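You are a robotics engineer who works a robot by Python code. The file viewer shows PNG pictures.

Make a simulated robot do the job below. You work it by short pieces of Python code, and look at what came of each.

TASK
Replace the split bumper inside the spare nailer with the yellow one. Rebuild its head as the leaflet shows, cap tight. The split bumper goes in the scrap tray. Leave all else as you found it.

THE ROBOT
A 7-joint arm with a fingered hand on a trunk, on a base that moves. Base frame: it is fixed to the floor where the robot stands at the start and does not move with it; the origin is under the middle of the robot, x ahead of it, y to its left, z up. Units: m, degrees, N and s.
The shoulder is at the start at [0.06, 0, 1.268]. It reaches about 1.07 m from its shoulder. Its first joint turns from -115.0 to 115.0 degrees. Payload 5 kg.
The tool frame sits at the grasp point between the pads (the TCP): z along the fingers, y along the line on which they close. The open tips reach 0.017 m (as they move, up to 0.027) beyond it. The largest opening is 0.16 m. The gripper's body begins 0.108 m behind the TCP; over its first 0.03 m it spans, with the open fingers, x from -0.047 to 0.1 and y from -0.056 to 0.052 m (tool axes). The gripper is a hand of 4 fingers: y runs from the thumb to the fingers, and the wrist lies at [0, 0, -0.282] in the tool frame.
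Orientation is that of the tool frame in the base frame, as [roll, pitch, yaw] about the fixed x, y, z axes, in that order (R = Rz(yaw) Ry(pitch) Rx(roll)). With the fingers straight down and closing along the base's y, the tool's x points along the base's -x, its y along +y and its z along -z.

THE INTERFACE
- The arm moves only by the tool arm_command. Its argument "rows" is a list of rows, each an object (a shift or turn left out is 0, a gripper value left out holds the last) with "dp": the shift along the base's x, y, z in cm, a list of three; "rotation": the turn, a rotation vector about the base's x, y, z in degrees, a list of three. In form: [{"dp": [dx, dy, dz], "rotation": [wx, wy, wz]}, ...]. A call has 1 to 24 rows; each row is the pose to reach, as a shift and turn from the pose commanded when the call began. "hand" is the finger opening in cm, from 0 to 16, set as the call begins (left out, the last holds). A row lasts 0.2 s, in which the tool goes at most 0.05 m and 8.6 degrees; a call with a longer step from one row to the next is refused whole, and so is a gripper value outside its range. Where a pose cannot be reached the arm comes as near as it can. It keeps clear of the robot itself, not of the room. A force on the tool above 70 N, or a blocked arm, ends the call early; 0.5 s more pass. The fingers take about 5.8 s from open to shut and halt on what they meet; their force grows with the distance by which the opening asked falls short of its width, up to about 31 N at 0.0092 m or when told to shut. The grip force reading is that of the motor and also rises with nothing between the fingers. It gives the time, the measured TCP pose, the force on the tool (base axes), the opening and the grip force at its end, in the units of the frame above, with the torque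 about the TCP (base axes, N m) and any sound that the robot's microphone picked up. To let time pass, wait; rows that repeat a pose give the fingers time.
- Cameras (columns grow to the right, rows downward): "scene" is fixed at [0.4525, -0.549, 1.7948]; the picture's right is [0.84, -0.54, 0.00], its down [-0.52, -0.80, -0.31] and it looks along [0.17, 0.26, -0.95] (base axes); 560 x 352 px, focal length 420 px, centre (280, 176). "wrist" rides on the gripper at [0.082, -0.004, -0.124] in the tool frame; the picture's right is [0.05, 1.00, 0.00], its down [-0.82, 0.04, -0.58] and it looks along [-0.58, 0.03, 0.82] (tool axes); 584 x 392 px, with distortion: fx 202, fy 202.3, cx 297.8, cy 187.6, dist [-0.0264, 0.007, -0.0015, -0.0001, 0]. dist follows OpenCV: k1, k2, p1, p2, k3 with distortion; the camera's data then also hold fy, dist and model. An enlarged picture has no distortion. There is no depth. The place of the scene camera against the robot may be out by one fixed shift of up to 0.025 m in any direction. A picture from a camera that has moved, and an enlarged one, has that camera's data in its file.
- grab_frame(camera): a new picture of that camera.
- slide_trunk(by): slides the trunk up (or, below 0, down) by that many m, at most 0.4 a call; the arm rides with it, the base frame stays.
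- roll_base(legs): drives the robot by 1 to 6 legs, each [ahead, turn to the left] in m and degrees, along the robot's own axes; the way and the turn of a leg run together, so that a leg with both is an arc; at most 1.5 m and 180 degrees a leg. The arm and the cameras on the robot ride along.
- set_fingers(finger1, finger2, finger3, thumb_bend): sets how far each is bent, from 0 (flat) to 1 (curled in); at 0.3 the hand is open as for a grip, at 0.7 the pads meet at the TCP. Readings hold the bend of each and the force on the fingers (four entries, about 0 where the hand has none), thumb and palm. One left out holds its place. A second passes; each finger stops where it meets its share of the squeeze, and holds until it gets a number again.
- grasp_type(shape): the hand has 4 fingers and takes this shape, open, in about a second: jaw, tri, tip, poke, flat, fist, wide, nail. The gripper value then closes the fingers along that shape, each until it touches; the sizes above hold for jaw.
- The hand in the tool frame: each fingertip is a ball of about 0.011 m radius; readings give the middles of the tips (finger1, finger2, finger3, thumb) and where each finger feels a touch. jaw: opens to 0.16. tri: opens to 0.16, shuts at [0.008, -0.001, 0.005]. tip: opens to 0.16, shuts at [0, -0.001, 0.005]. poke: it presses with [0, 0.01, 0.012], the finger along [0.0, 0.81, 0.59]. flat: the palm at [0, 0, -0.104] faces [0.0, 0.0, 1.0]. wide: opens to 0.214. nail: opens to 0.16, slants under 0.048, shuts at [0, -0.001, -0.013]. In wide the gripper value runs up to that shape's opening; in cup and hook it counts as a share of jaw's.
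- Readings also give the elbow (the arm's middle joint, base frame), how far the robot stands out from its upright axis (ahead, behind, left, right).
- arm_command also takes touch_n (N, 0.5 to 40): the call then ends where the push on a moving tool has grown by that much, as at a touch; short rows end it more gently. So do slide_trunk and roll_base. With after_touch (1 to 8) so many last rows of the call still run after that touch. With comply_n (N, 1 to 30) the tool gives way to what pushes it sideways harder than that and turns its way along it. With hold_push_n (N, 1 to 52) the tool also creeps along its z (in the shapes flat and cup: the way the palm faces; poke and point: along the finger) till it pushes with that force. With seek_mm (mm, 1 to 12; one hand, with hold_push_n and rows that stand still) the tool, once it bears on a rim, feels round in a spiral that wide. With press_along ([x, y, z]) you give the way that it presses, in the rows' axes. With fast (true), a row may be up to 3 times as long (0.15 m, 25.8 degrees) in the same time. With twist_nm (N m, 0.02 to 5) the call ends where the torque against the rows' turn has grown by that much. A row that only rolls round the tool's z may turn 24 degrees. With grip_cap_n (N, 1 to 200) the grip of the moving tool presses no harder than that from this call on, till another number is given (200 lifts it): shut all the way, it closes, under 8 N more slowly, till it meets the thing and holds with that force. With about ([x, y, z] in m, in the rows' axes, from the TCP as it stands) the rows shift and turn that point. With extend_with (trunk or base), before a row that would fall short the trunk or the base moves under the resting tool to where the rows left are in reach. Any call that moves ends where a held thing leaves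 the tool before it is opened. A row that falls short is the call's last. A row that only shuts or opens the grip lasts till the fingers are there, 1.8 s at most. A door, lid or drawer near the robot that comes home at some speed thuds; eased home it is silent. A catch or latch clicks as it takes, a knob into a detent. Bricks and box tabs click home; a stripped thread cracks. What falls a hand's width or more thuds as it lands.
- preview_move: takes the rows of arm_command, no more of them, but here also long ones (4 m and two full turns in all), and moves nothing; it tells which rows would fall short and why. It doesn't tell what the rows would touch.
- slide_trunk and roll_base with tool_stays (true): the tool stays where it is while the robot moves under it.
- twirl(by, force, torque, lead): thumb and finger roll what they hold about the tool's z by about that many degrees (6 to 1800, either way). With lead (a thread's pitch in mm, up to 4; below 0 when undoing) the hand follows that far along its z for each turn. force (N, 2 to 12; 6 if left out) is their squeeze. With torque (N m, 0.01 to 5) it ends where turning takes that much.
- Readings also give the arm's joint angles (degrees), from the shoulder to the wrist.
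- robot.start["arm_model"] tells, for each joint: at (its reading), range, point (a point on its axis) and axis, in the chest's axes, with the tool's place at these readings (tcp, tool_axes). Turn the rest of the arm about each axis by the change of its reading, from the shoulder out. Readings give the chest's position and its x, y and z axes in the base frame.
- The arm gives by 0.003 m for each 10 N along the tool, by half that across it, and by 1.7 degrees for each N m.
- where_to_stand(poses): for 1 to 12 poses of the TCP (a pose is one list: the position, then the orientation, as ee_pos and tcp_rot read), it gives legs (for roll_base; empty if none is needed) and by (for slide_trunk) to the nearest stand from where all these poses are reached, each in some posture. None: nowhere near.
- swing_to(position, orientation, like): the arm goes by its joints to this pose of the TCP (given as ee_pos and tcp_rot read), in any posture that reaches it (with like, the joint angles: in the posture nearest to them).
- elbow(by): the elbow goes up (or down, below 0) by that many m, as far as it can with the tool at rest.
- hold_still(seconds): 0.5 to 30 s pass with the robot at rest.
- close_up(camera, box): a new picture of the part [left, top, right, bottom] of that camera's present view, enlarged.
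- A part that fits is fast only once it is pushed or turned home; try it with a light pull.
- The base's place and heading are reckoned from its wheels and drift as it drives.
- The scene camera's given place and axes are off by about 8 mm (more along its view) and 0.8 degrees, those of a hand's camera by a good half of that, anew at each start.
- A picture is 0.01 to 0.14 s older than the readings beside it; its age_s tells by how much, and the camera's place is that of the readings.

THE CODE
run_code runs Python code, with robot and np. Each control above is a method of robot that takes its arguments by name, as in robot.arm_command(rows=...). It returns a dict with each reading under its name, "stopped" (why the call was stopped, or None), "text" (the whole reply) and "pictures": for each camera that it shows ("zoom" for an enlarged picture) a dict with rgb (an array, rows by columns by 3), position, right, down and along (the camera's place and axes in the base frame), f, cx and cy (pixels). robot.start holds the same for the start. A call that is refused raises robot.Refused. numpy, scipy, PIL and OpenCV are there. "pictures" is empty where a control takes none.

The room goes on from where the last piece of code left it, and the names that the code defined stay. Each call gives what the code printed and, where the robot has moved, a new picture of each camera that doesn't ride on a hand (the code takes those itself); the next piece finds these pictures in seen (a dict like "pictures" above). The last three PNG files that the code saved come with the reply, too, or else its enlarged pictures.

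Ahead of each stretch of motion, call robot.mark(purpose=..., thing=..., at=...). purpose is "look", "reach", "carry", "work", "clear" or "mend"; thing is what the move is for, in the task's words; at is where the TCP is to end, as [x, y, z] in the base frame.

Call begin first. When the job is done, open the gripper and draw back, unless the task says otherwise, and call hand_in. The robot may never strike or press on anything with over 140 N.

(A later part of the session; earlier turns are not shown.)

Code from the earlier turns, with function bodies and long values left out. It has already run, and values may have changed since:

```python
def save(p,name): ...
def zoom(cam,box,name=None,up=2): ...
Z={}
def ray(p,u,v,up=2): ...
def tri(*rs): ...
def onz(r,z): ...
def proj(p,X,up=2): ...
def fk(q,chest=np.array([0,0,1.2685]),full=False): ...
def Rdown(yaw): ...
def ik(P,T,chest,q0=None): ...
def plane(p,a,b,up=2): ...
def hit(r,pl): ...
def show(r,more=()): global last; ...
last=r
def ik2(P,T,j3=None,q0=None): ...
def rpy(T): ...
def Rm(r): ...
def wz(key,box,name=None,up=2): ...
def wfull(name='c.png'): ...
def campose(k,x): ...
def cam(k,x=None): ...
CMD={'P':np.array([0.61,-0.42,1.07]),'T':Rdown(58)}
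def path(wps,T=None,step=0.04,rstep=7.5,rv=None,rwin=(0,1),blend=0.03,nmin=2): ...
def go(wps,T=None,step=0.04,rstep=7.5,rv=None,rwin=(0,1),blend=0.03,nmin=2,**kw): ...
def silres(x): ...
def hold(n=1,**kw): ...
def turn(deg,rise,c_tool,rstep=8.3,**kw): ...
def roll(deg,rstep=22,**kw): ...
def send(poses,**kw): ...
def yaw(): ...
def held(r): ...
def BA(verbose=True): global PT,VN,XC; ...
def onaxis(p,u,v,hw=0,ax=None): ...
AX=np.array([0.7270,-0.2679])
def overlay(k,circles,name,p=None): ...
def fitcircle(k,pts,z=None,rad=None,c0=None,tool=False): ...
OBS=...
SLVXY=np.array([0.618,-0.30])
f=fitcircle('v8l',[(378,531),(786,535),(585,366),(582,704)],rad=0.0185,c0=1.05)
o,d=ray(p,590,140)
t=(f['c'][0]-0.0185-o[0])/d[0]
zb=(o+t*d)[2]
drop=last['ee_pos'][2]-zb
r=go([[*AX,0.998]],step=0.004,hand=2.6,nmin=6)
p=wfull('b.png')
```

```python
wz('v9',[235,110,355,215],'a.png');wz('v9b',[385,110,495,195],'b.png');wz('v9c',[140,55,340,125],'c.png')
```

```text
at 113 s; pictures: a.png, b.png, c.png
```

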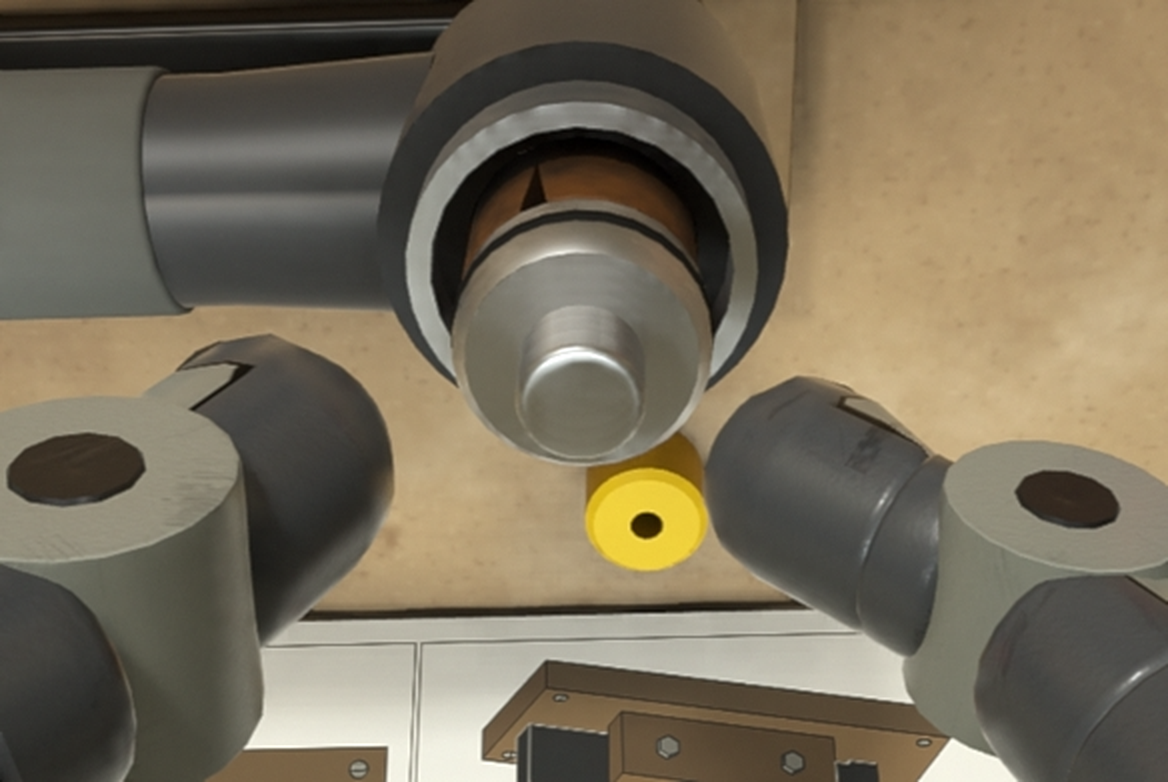

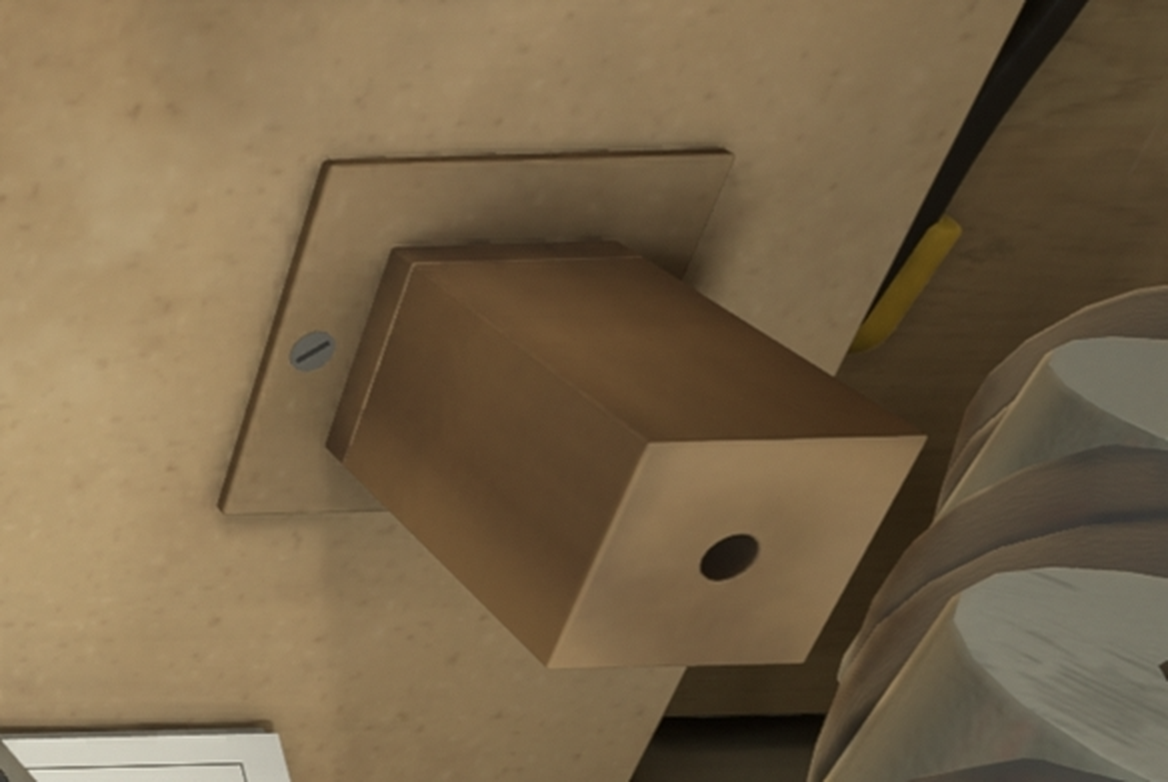

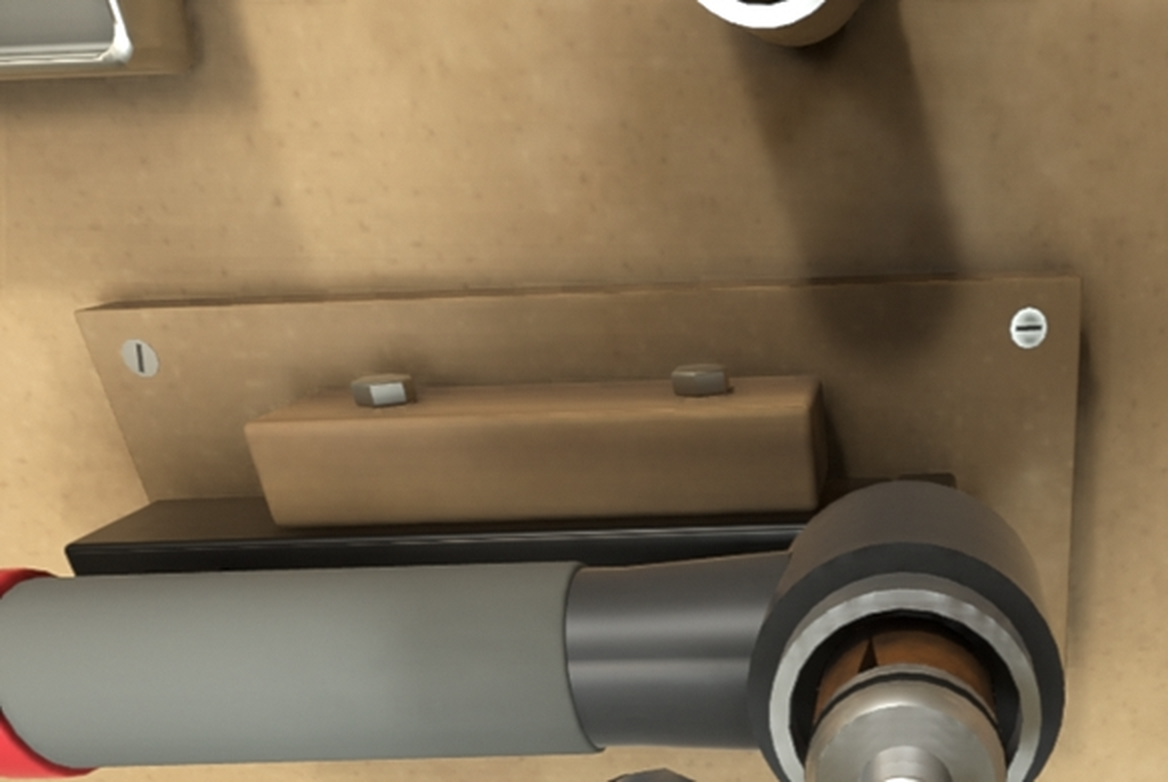

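```python
OBS+=[('v9','yel',647,525),('v9','knob',581,404),('v9b','hole',729.5,557),('v9b','sscr',312,351),('v9b','sc1',648,443),('v9b','sc2',549,668),('v9b','sc3',927,435),('v9b','sc4',804,662),('v9b','sp1',327,164),('v9b','sp2',735,154),('v9c','scrL',1028.5,327.5),('v9c','scrR',140,358),('v9c','bc',1081,277)]
BA()
fk_=fitcircle('v9',[(519,404),(643,404),(581,346),(581,461)],z=0.9756);print(fk_)
print('neck',fitcircle('v9',[(405,258),(757,262),(583,103),(450,368),(718,368)],z=0.9422))
p=cam('v9');print(onz(ray(p,395,470),p['P'][2]-0.004)-p['P'],onz(ray(p,704,480),p['P'][2]-0.006)-p['P'])
print('leaf foot',onz(ray(p,300,612),0.798),onz(ray(p,800,602),0.798))
```

```text
cam [-0.0082  0.0032  0.0045 -0.0103  0.0047 -0.0006 -0.0024  0.0035  0.0043 -0.0004 -0.0084 -0.0038 -0.0009 -0.0001  0.0092 -0.     -0.0005] 
sd [0.0021 0.0022 0.0027 0.0019 0.0019 0.003  0.0005 0.0005 0.0009 0.0013 0.0014 0.003  0.0024 0.0033 0.0046 0.0003 0.0004] rms 0.4
bc [ 0.6745 -0.2325  0.8152] [0.0004 0.0004 0.0012]
cap [ 0.7275 -0.2679  1.0077] [0.0004 0.0006 0.0011]
cv+x [ 0.7538 -0.2664  0.9984] [0.0006 0.001  0.0021]
cv+y [ 0.7252 -0.2415  0.9973] [0.0004 0.0008 0.0015]
cv-x [ 0.7009 -0.2708  0.9976] [0.0004 0.0006 0.0014]
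hole [ 0.7783 -0.0426  0.8792] [0.0008 0.001  0.0011]
knob [ 0.7276 -0.2679  0.975 ] [0.0008 0.0004 0.0016]
sc1 [ 0.7602 -0.0643  0.8792] [0.0008 0.001  0.0012]
sc2 [ 0.7996 -0.0609  0.8792] [0.0008 0.001  0.0012]
sc3 [ 0.7566 -0.0254  0.8799] [0.0009 0.0012 0.0013]
sc4 [ 0.7963 -0.0213  0.8794] [0.0009 0.0012 0.0013]
scrB [ 0.7649 -0.2367  0.8166] [0.0004 0.0004 0.0011]
scrL [ 0.685  -0.2435  0.8166] [0.0003 0.0003 0.0011]
scrR [ 0.7024 -0.4494  0.8166] [0.0006 0.0006 0.0011]
sp1 [ 0.7466 -0.0808  0.803 ] [0.0008 0.001  0.0018]
sp2 [ 0.741  -0.0109  0.8024] [0.0009 0.0015 0.0019]
sscr [ 0.7807 -0.0708  0.8038] [0.0007 0.0009 0.0014]
tr1 [ 0.644  -0.4286  0.827 ] [0.0008 0.0007 0.0021]
yel [ 0.8439 -0.2491  0.8226] [0.0005 0.0005 0.0012]
[[-0.  -0.  -0.1 -0.7  0.4  0.4]
 [ 0.   0.5  0.3  1.3 -1.   0.2]
 [ 0.1 -0.1  0.2 -0.2 -0.3  0.5]
 [-0.7 -0.4 -0.  -0.6  0.9  0.7]
 [ 0.3  1.2 -0.2  0.3 -0.7  0.1]
 [-0.2  0.6  0.2  1.   0.4 -0.3]
 [ 0.3 -0.6 -1.1 -0.2 -0.4 -2.6]
 [-0.3 -0.1 -0.  -0.4  0.7  0.2]
 [ 0.3 -0.9  0.4  1.   0.1  1.3]]
worst [(('s_stand', 'sp1'), 1.4), (('v1b', 'scrL'), 1.4), (('v5a', 'yel'), 1.3), (('v7b', 'sp1'), 1.2)]
{'c': array([ 0.7274, -0.2686,  0.9756]), 'r': 0.0068, 'rms': 0.00018, 'rel': array([ 0.0002,  0.0005, -0.0222])}
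neck {'c': array([ 0.7276, -0.2689,  0.9422]), 'r': 0.0218, 'rms': 0.00017, 'rel': array([ 0.0004,  0.0002, -0.0556])}
[-0.0018 -0.0172 -0.004 ] [-0.0011  0.0128 -0.006 ]
leaf foot [ 0.8932 -0.3384  0.798 ] [ 0.8824 -0.2061  0.798 ]
at 113 s; pictures: none, as the robot has not moved
```

```python
AX=np.array([0.7274,-0.2680])
r=go([[0.7272,-0.2668,0.9818]],step=0.006,nmin=4,touch_n=4)
r=hold(2,hand=0,grip_cap_n=7.5)
wz('v10',[245,125,345,205],'a.png');Z['s9']=zoom('scene',[272,98,365,157],'c.png')
```

```text
{'clock': 114.3, 'stopped': None, 'ee_pos': [0.728, -0.2668, 0.9809], 'tcp_rot': [-179.9, 0.0, 180.0], 'ft_force': [0.2, -0.7, 0.2], 'torque': [0.01, -0.01, 0.03], 'opening': 0.0251, 'grip_force': 0.0, 'finger forces': [0.0, 0.0, 0.0, 0.0, 0.0, 0.0], 'joint angles': [5.8, 32.1, 56.7, 107.7, -50.4, 67.7, -88.8], 'elbow': [0.3911, -0.3643, 1.4438]}
  > fingertips: [[0.0294, 0.1214, -0.0128], [0.0007, 0.0237, 0.0074], [-0.0296, 0.1247, -0.015], [-0.0002, -0.0257, 0.0039]]
  > joints allow a turn about the tool's z of: [290.0, -90.0]
  cmd [ 0.7272 -0.2668  0.9818] yaw 0.0
{'clock': 115.8, 'stopped': None, 'ee_pos': [0.7258, -0.2667, 0.9823], 'tcp_rot': [179.9, 0.0, -179.9], 'ft_force': [0.0, 0.7, 2.3], 'torque': [0.11, 0.01, -0.03], 'opening': 0.0112, 'grip_force': 8.1, 'finger forces': [0.1, 7.2, 0.1, 0.0, 6.2, 0.1], 'joint angles': [5.9, 32.1, 56.9, 107.6, -50.2, 67.8, -88.9], 'elbow': [0.3894, -0.3656, 1.445]}
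  > mean force: [0.04, 0.57, 1.15]
  > fingertips: [[0.0298, 0.1107, -0.0029], [0.0005, 0.016, 0.0064], [-0.0299, 0.1102, -0.0032], [0.0, -0.0181, 0.0036]]
  > touch: [-, [0.001, 0.0134, 0.0177], -, [-0.0007, -0.0086, 0.0068]]
  > joints allow a turn about the tool's z of: [290.0, -90.0]
  cmd [ 0.7272 -0.2668  0.9818] yaw 0.0
at 116 s; pictures: scene, a.png, c.png
```

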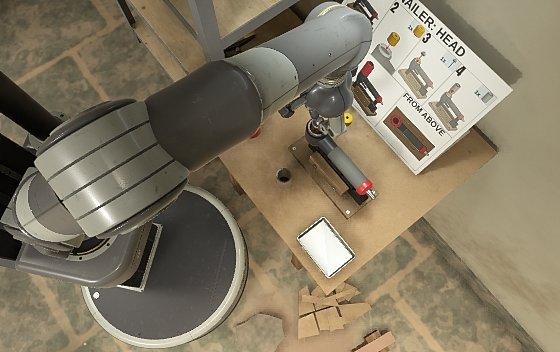

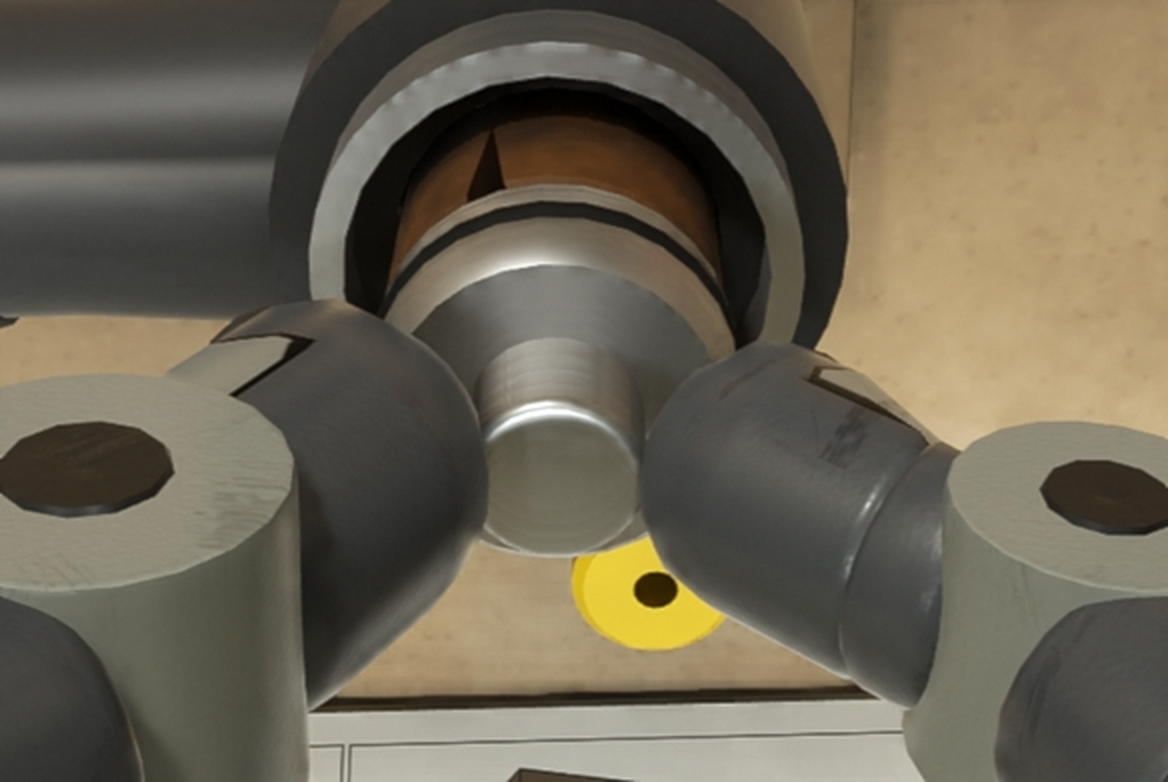

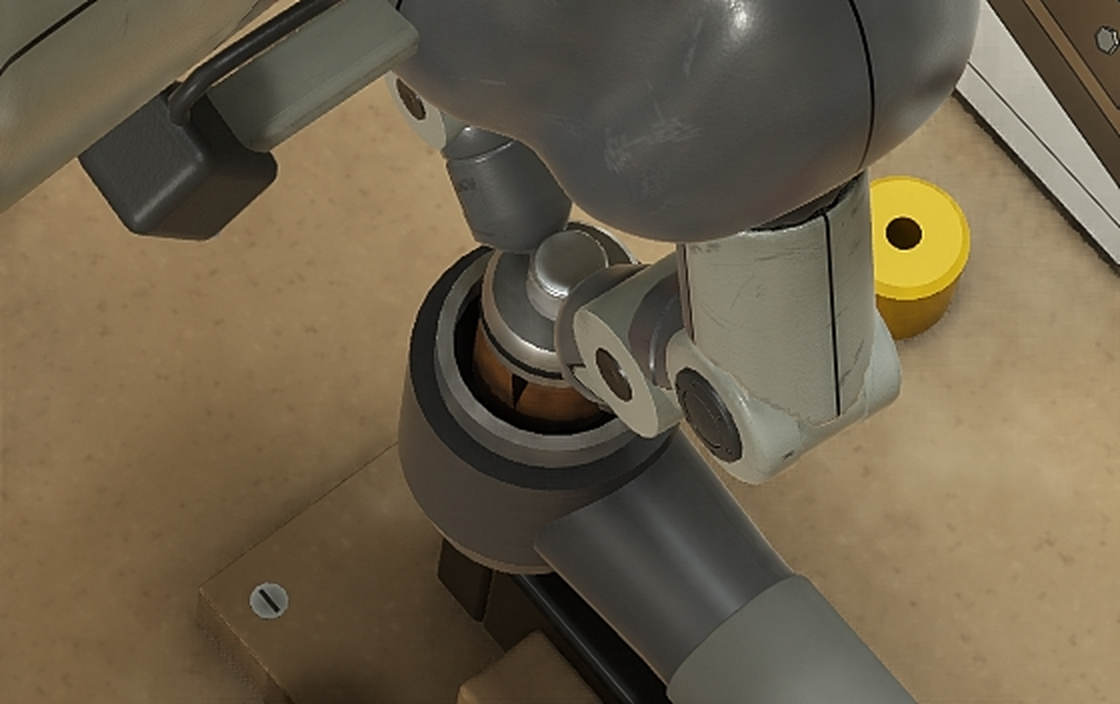

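```python
HOLE=np.array([0.7783,-0.0426,0.8792])
robot.mark(purpose='carry',thing='piston with driver rod',at=[HOLE[0],HOLE[1],0.906])
r=go([CMD['P']+[0,0,0.03]],step=0.006,touch_n=5)
wz('v11',[235,105,355,205],'a.png');Z['s10']=zoom('scene',[272,98,365,157],'c.png')
```

```text
{'clock': 117.2, 'stopped': 'stopped in row 6: the held thing left the tool; the commanded pose is now the measured one', 'ee_pos': [0.7262, -0.2667, 1.0028], 'tcp_rot': [-180.0, 0.0, -179.9], 'ft_force': [0.2, -0.2, 0.1], 'torque': [0.01, 0.02, -0.01], 'opening': 0.0001, 'grip_force': 1.6, 'finger forces': [0.1, 0.0, 0.1, 0.0, 0.0, 0.0], 'joint angles': [7.5, 30.8, 59.2, 106.5, -50.1, 70.9, -90.6], 'elbow': [0.383, -0.3627, 1.4517]}
  > fingertips: [[0.0303, 0.1227, -0.0118], [-0.0003, 0.0078, 0.0059], [-0.0299, 0.1226, -0.0129], [0.0, -0.0133, 0.0043]]
  > joints allow a turn about the tool's z of: [290.0, -90.0]
  cmd [ 0.7262 -0.2667  1.0028] yaw 0.1
at 117 s; pictures: scene, a.png, c.png
```

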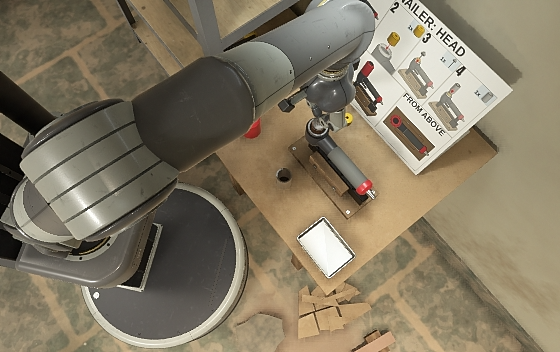

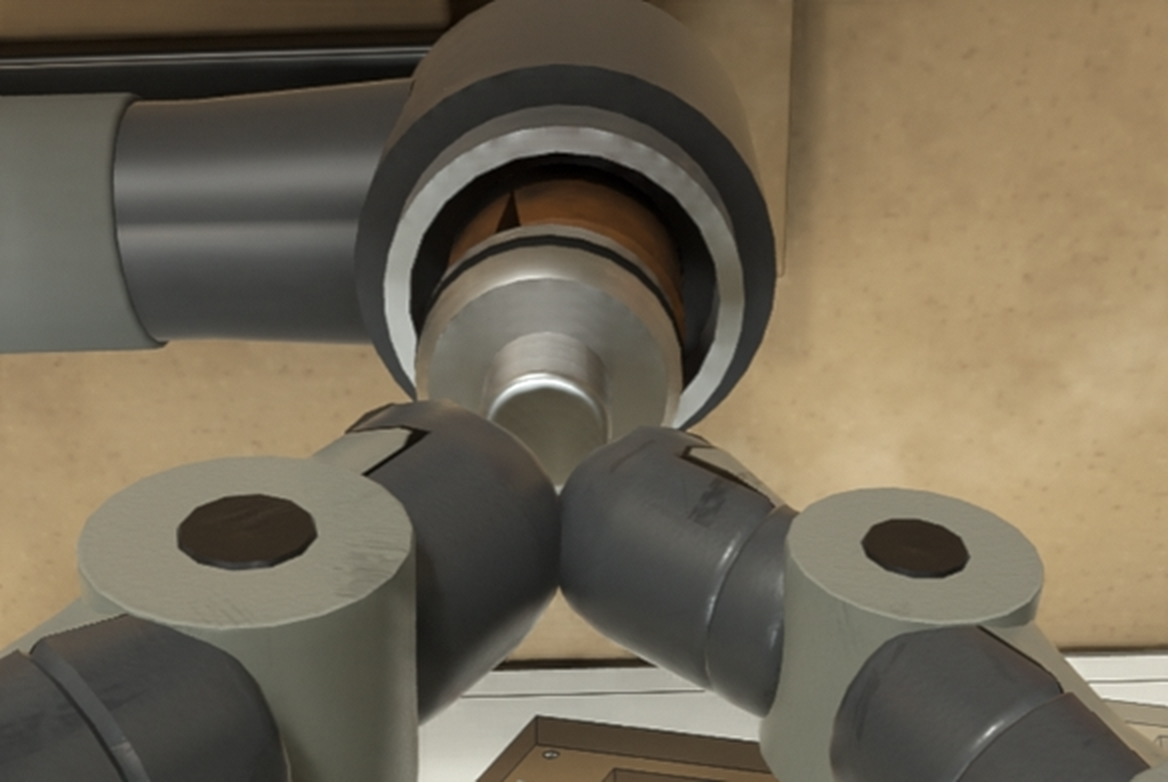

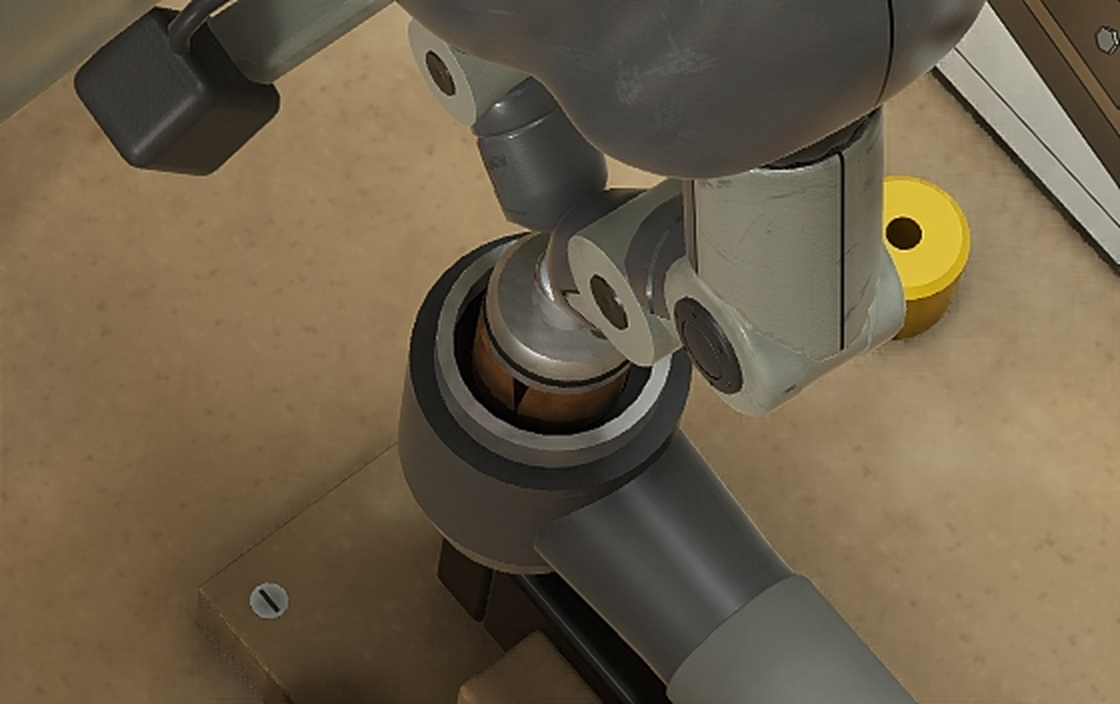

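```python
robot.mark(purpose='mend',thing='piston with driver rod',at=[*AX,0.97])
r=robot.grasp_type(shape='nail');show(r,['fingertips'])
r=go([[0.7274,-0.2680,0.992]],Rdown(0),step=0.004,hand=2.4,nmin=11,grip_cap_n=30)
wz('v12',[235,105,355,225],'a.png');Z['s10']=zoom('scene',[272,98,365,157],'c.png');p=wfull('b.png')
```

```text
{'clock': 118.1, 'stopped': None, 'ee_pos': [0.7264, -0.2666, 1.0027], 'tcp_rot': [-179.8, 0.0, 179.9], 'ft_force': [0.4, -0.2, 0.8], 'torque': [-0.02, -0.02, 0.01], 'opening': 0.1592, 'grip_force': 0.1, 'finger forces': [0.0, 0.1, 0.1, 0.1, 0.0, 0.0], 'joint angles': [7.4, 30.9, 59.2, 106.5, -50.2, 71.0, -90.6], 'elbow': [0.383, -0.3627, 1.4517], 'fingertips': [[0.0299, 0.1242, -0.0137], [0.0002, 0.0866, 0.0078], [-0.0292, 0.1243, -0.0142], [-0.0008, -0.0875, 0.0059]]}
{'clock': 123.2, 'stopped': None, 'ee_pos': [0.7294, -0.2677, 0.9934], 'tcp_rot': [-179.8, 0.0, 179.9], 'ft_force': [0.2, -0.2, 0.5], 'torque': [0.02, 0.0, 0.01], 'opening': 0.0243, 'grip_force': 0.0, 'finger forces': [0.0, 0.0, 0.0, 0.0, 0.0, 0.0], 'joint angles': [6.9, 31.8, 58.3, 106.9, -50.7, 69.6, -89.6], 'elbow': [0.3852, -0.3667, 1.4461]}
  > fingertips: [[0.0299, 0.1222, -0.013], [0.0001, 0.0227, -0.0121], [-0.0296, 0.1183, -0.0096], [0.0005, -0.0249, -0.0141]]
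  > joints allow a turn about the tool's z of: [290.0, -90.0]
  cmd [ 0.7274 -0.268   0.992 ] yaw 0.0
at 123 s; pictures: scene, a.png, c.png, b.png
```

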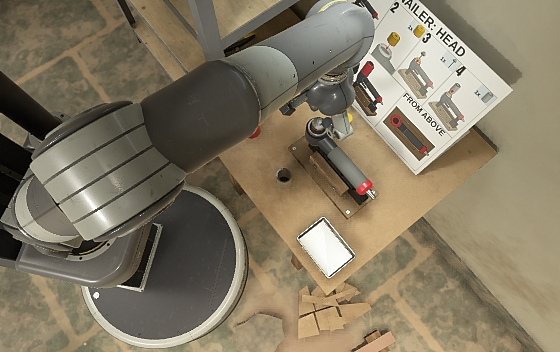

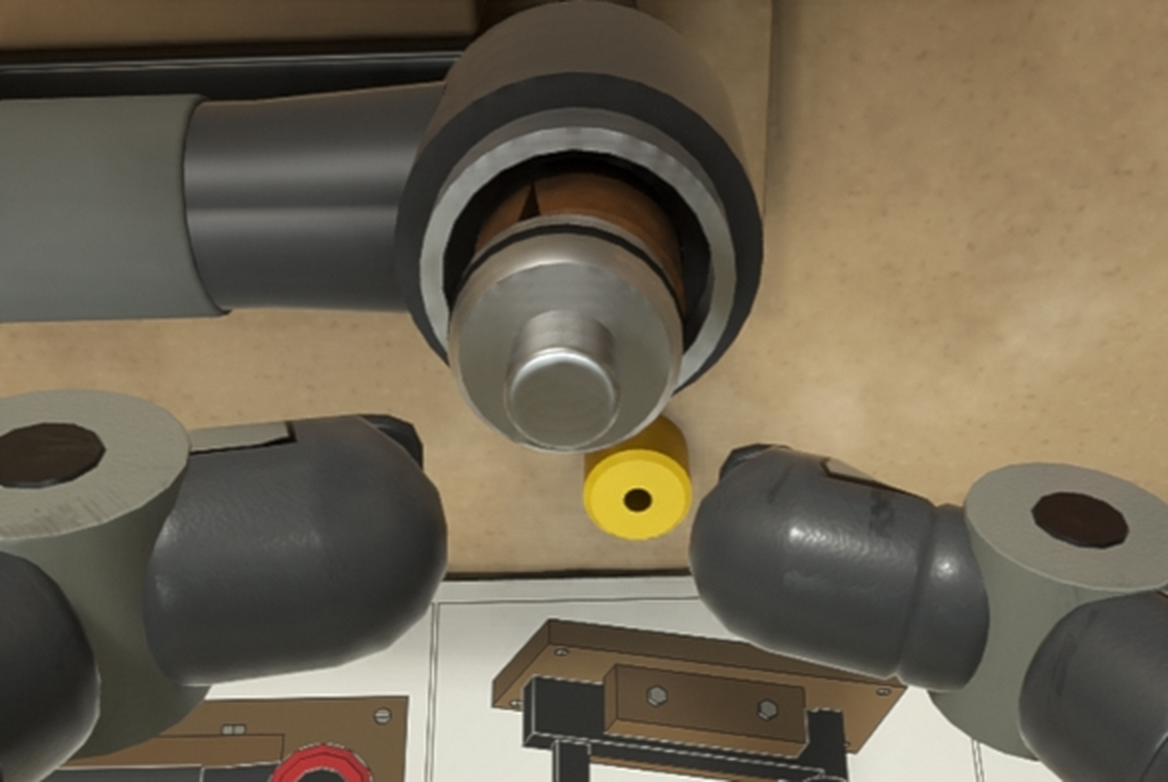

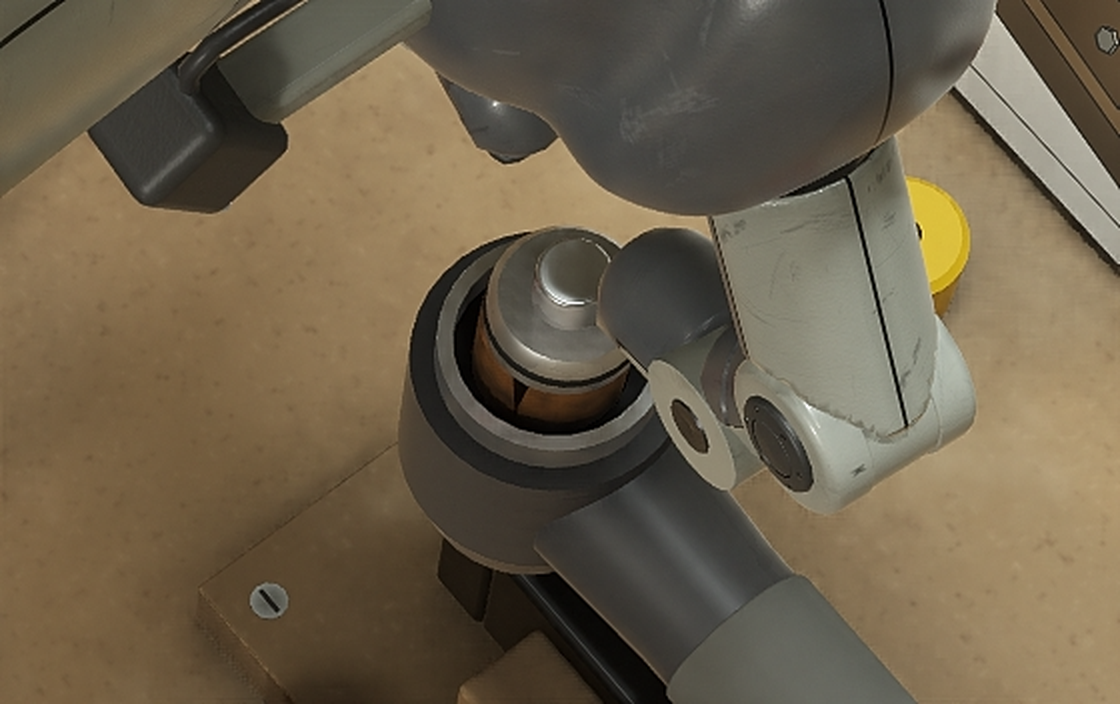

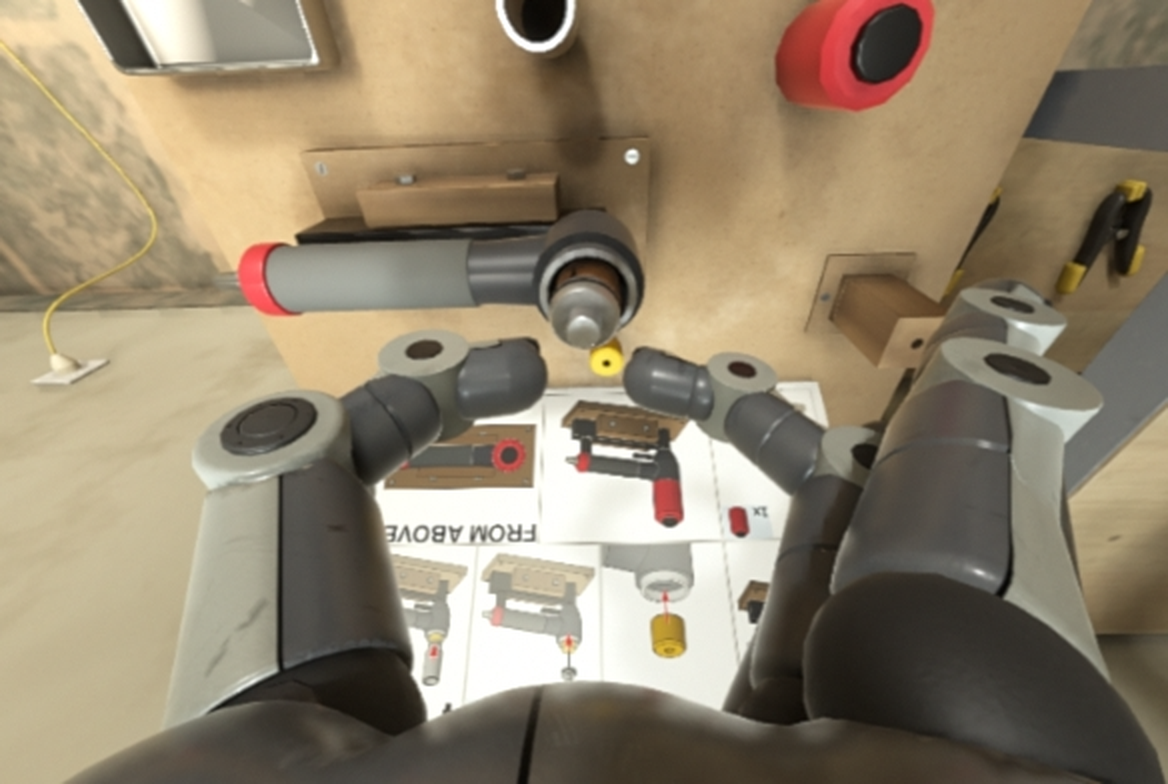

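```python
wz('n1',[245,145,343,210],'a.png');Z['s11']=zoom('scene',[300,100,345,135],'c.png')
p=cam('v12')
def ontoolx(p,u,v,x):
    o,d=ray(p,u,v);o=p['T'].T@(o-p['P']);d=p['T'].T@d;return (o+d*(x-o[0])/d[0]).round(4)
for x in (0.003,0.005,0.007):print(x,ontoolx(p,415,425,x),ontoolx(p,729,452,x),ontoolx(p,385,414,x),ontoolx(p,755,444,x))
print(ontoolx(p,447,535,0),ontoolx(p,690,548,0))
print(fitcircle('v12',[(504,398),(622,398),(563,345),(563,451)],z=0.9753))
print('neck',fitcircle('v12',[(418,268),(738,272),(580,128),(432,330),(712,352)],z=0.9422))
```

```text
0.003 [ 0.003  -0.018   0.0064] [0.003  0.0167 0.0039] [ 0.003  -0.0215  0.0085] [0.003  0.0198 0.0058]
0.005 [ 0.005  -0.0175  0.0031] [0.005  0.0162 0.0006] [ 0.005  -0.021   0.0051] [0.005  0.0192 0.0025]
0.007 [ 0.007  -0.0171 -0.0002] [ 0.007   0.0157 -0.0026] [ 0.007  -0.0205  0.0017] [ 0.007   0.0186 -0.0008]
[ 0.     -0.0129 -0.0099] [ 0.      0.0119 -0.0103]
{'c': array([ 0.7289, -0.2695,  0.9753]), 'r': 0.0071, 'rms': 0.0001, 'rel': array([-0.0005, -0.0018, -0.0181])}
neck {'c': array([ 0.7292, -0.2682,  0.9422]), 'r': 0.0222, 'rms': 0.00016, 'rel': array([-0.0002, -0.0005, -0.0512])}
at 123 s; pictures: a.png, c.png
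```

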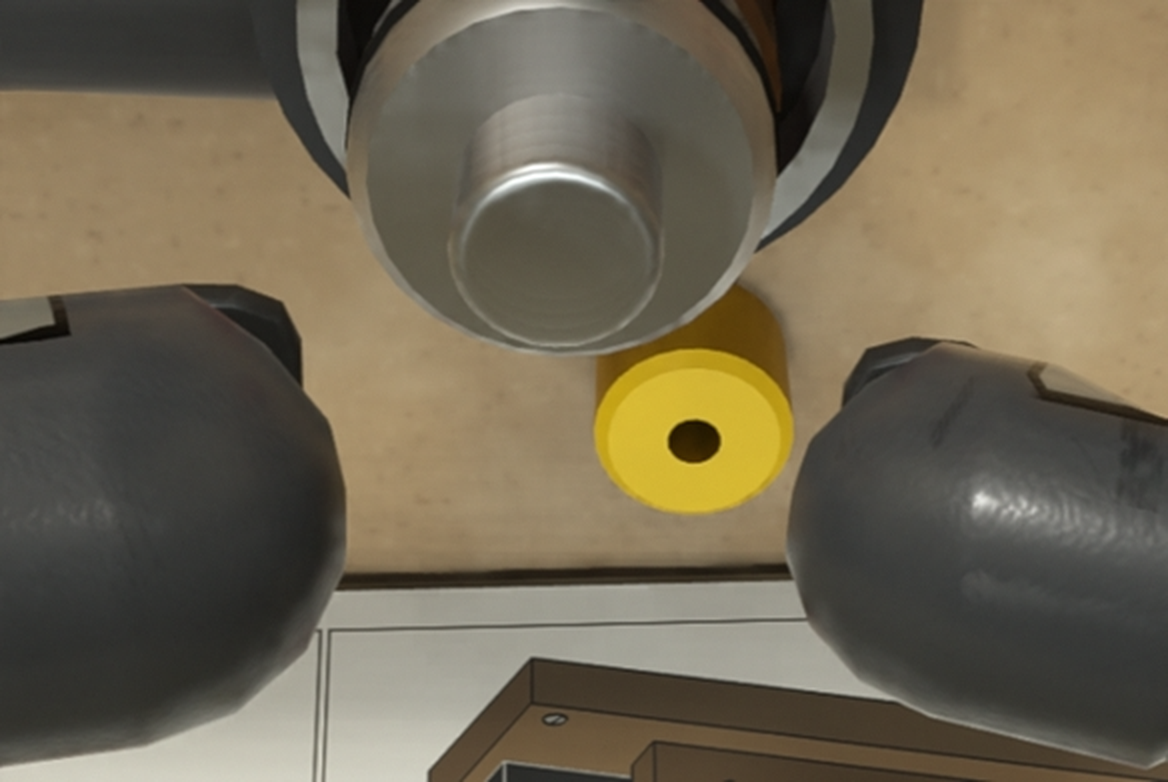

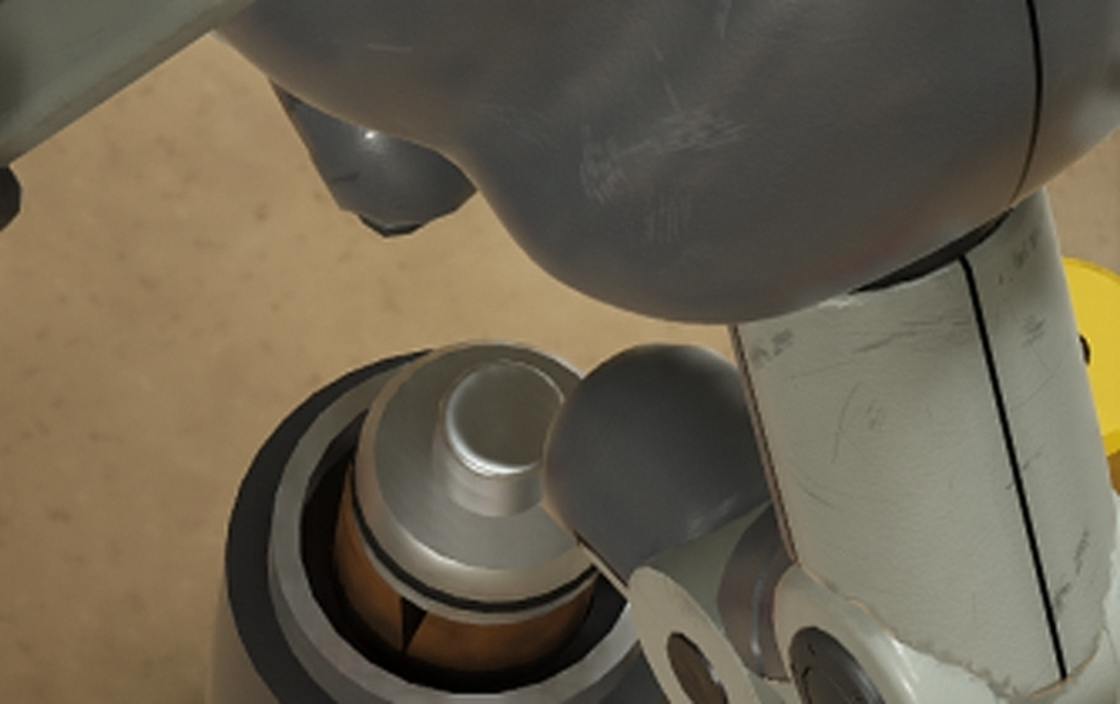

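```python
robot.mark(purpose='mend',thing='piston with driver rod',at=[0.7272,-0.2686,0.9605])
r=go([[0.7272,-0.2686,0.9605]],step=0.006,hand=3.4,touch_n=3)
wz('v13a',[235,115,355,225],'b.png')
assert not r['stopped']
r=hold(2,hand=0,grip_cap_n=7.5)
wz('v13',[235,115,355,225],'a.png');Z['s10']=zoom('scene',[272,98,365,157],'c.png')
```

```text
{'clock': 125.0, 'stopped': None, 'ee_pos': [0.7266, -0.2691, 0.9595], 'tcp_rot': [-179.8, -0.1, 179.8], 'ft_force': [0.0, -0.2, 0.0], 'torque': [0.0, 0.0, -0.03], 'opening': 0.0318, 'grip_force': 0.1, 'finger forces': [0.0, 0.1, 0.0, 0.1, 0.0, 0.1], 'joint angles': [5.2, 34.3, 56.0, 108.6, -52.3, 65.6, -86.2], 'elbow': [0.4005, -0.3727, 1.4351]}
  > fingertips: [[0.0299, 0.1222, -0.013], [-0.0004, 0.0279, -0.0116], [-0.0301, 0.1243, -0.0153], [-0.0003, -0.0286, -0.0138]]
  > joints allow a turn about the tool's z of: [360.0, -90.0]
  cmd [ 0.7272 -0.2686  0.9605] yaw 0.0
{'clock': 126.5, 'stopped': None, 'ee_pos': [0.7268, -0.269, 0.9597], 'tcp_rot': [-179.8, 0.0, 179.9], 'ft_force': [-0.2, 0.3, 1.3], 'torque': [0.0, 0.03, 0.01], 'opening': 0.0214, 'grip_force': 7.5, 'finger forces': [0.0, 6.2, 0.0, 0.0, 6.1, 0.1], 'joint angles': [5.2, 34.3, 56.0, 108.6, -52.3, 65.5, -86.2], 'elbow': [0.3975, -0.3738, 1.4371]}
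  > mean force: [0.08, 0.32, 0.52]
  > fingertips: [[0.0297, 0.1059, -0.0006], [0.0002, 0.0209, -0.0116], [-0.0294, 0.1085, -0.0029], [0.0, -0.0235, -0.014]]
  > touch: [-, [-0.001, 0.014, -0.0026], -, [0.0021, -0.0162, -0.0025]]
  > joints allow a turn about the tool's z of: [360.0, -90.0]
  cmd [ 0.7272 -0.2686  0.9605] yaw 0.0
at 127 s; pictures: scene, b.png, a.png, c.png
```

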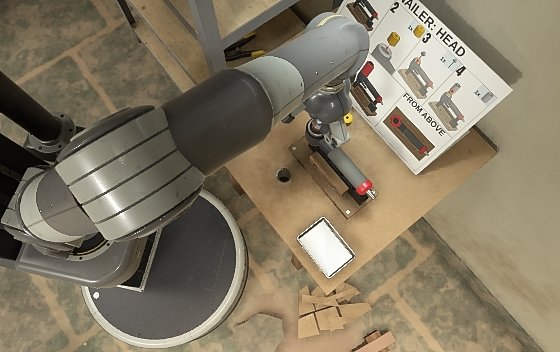

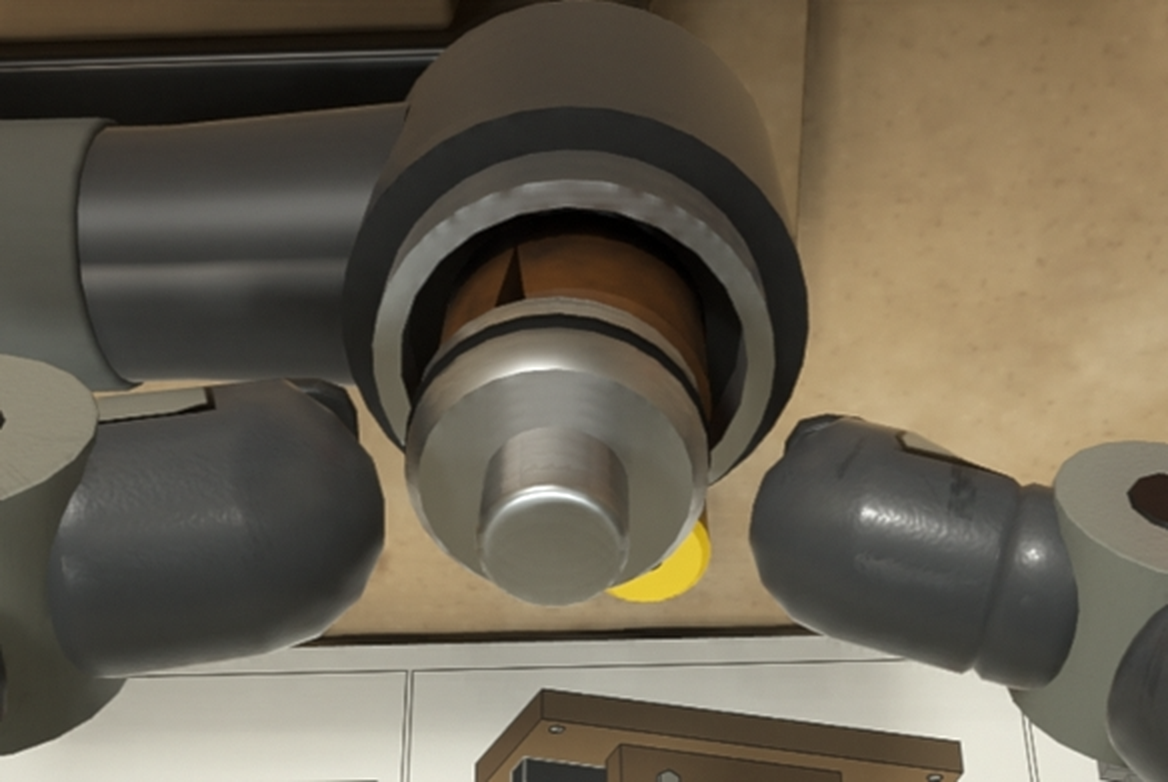

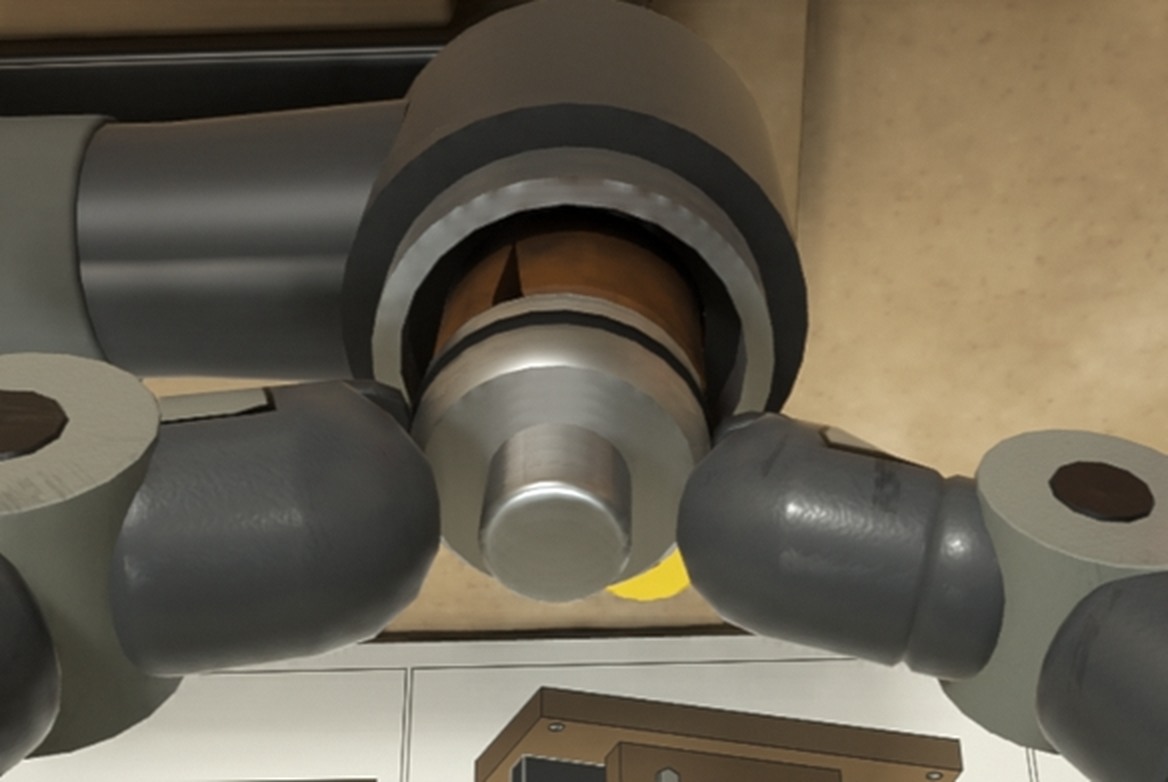

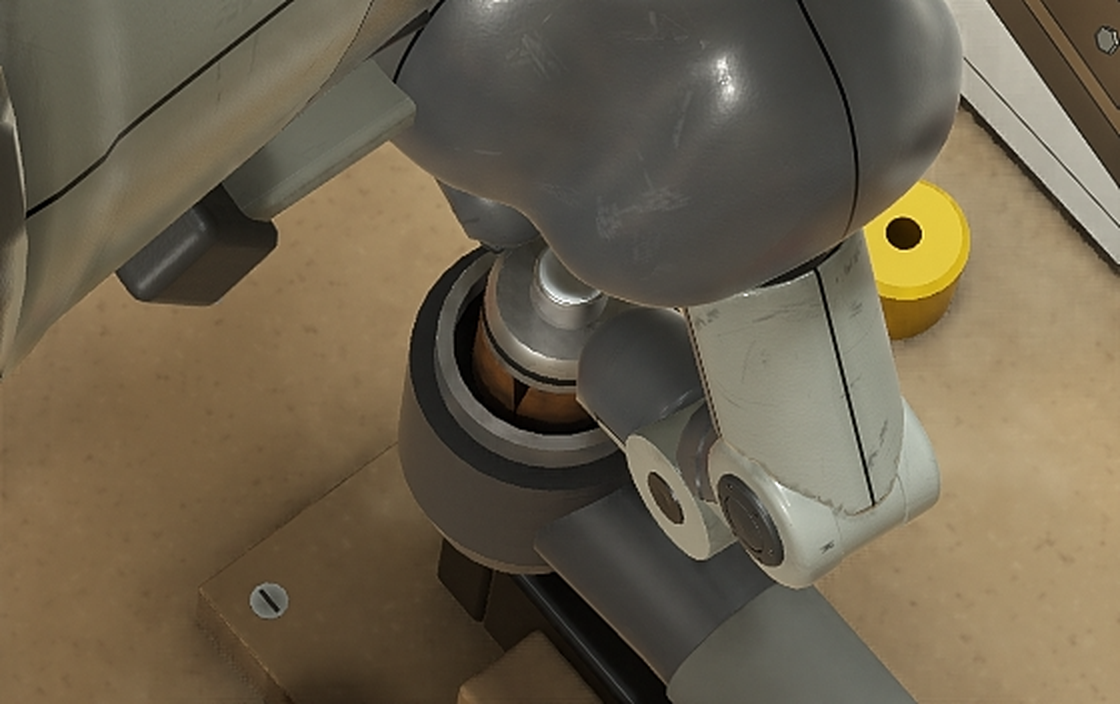

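```python
PIS_G=dict(CMD)
robot.mark(purpose='carry',thing='piston with driver rod',at=[HOLE[0],HOLE[1],0.885])
r=go([CMD['P']+[0,0,0.03]],step=0.005,touch_n=5)
wz('v14',[235,115,355,225],'a.png');Z['s10']=zoom('scene',[272,98,365,157],'c.png')
```

```text
{'clock': 128.6, 'stopped': None, 'ee_pos': [0.7294, -0.2687, 0.9919], 'tcp_rot': [-179.8, 0.0, 179.9], 'ft_force': [0.3, 0.7, -0.5], 'torque': [0.02, 0.0, 0.02], 'opening': 0.0206, 'grip_force': 7.6, 'finger forces': [0.1, 5.9, 0.0, 0.0, 6.0, 0.1], 'joint angles': [6.6, 31.7, 57.9, 106.9, -50.5, 69.4, -89.7], 'elbow': [0.3862, -0.3631, 1.4453]}
  > fingertips: [[0.03, 0.1024, 0.0009], [0.0002, 0.0209, -0.0116], [-0.0292, 0.0944, 0.0059], [0.0, -0.0235, -0.014]]
  > touch: [-, [-0.0006, 0.0145, -0.002], -, [0.0022, -0.0162, -0.002]]
  > joints allow a turn about the tool's z of: [290.0, -90.0]
  cmd [ 0.7272 -0.2686  0.9905] yaw 0.0
at 129 s; pictures: scene, a.png, c.png
```

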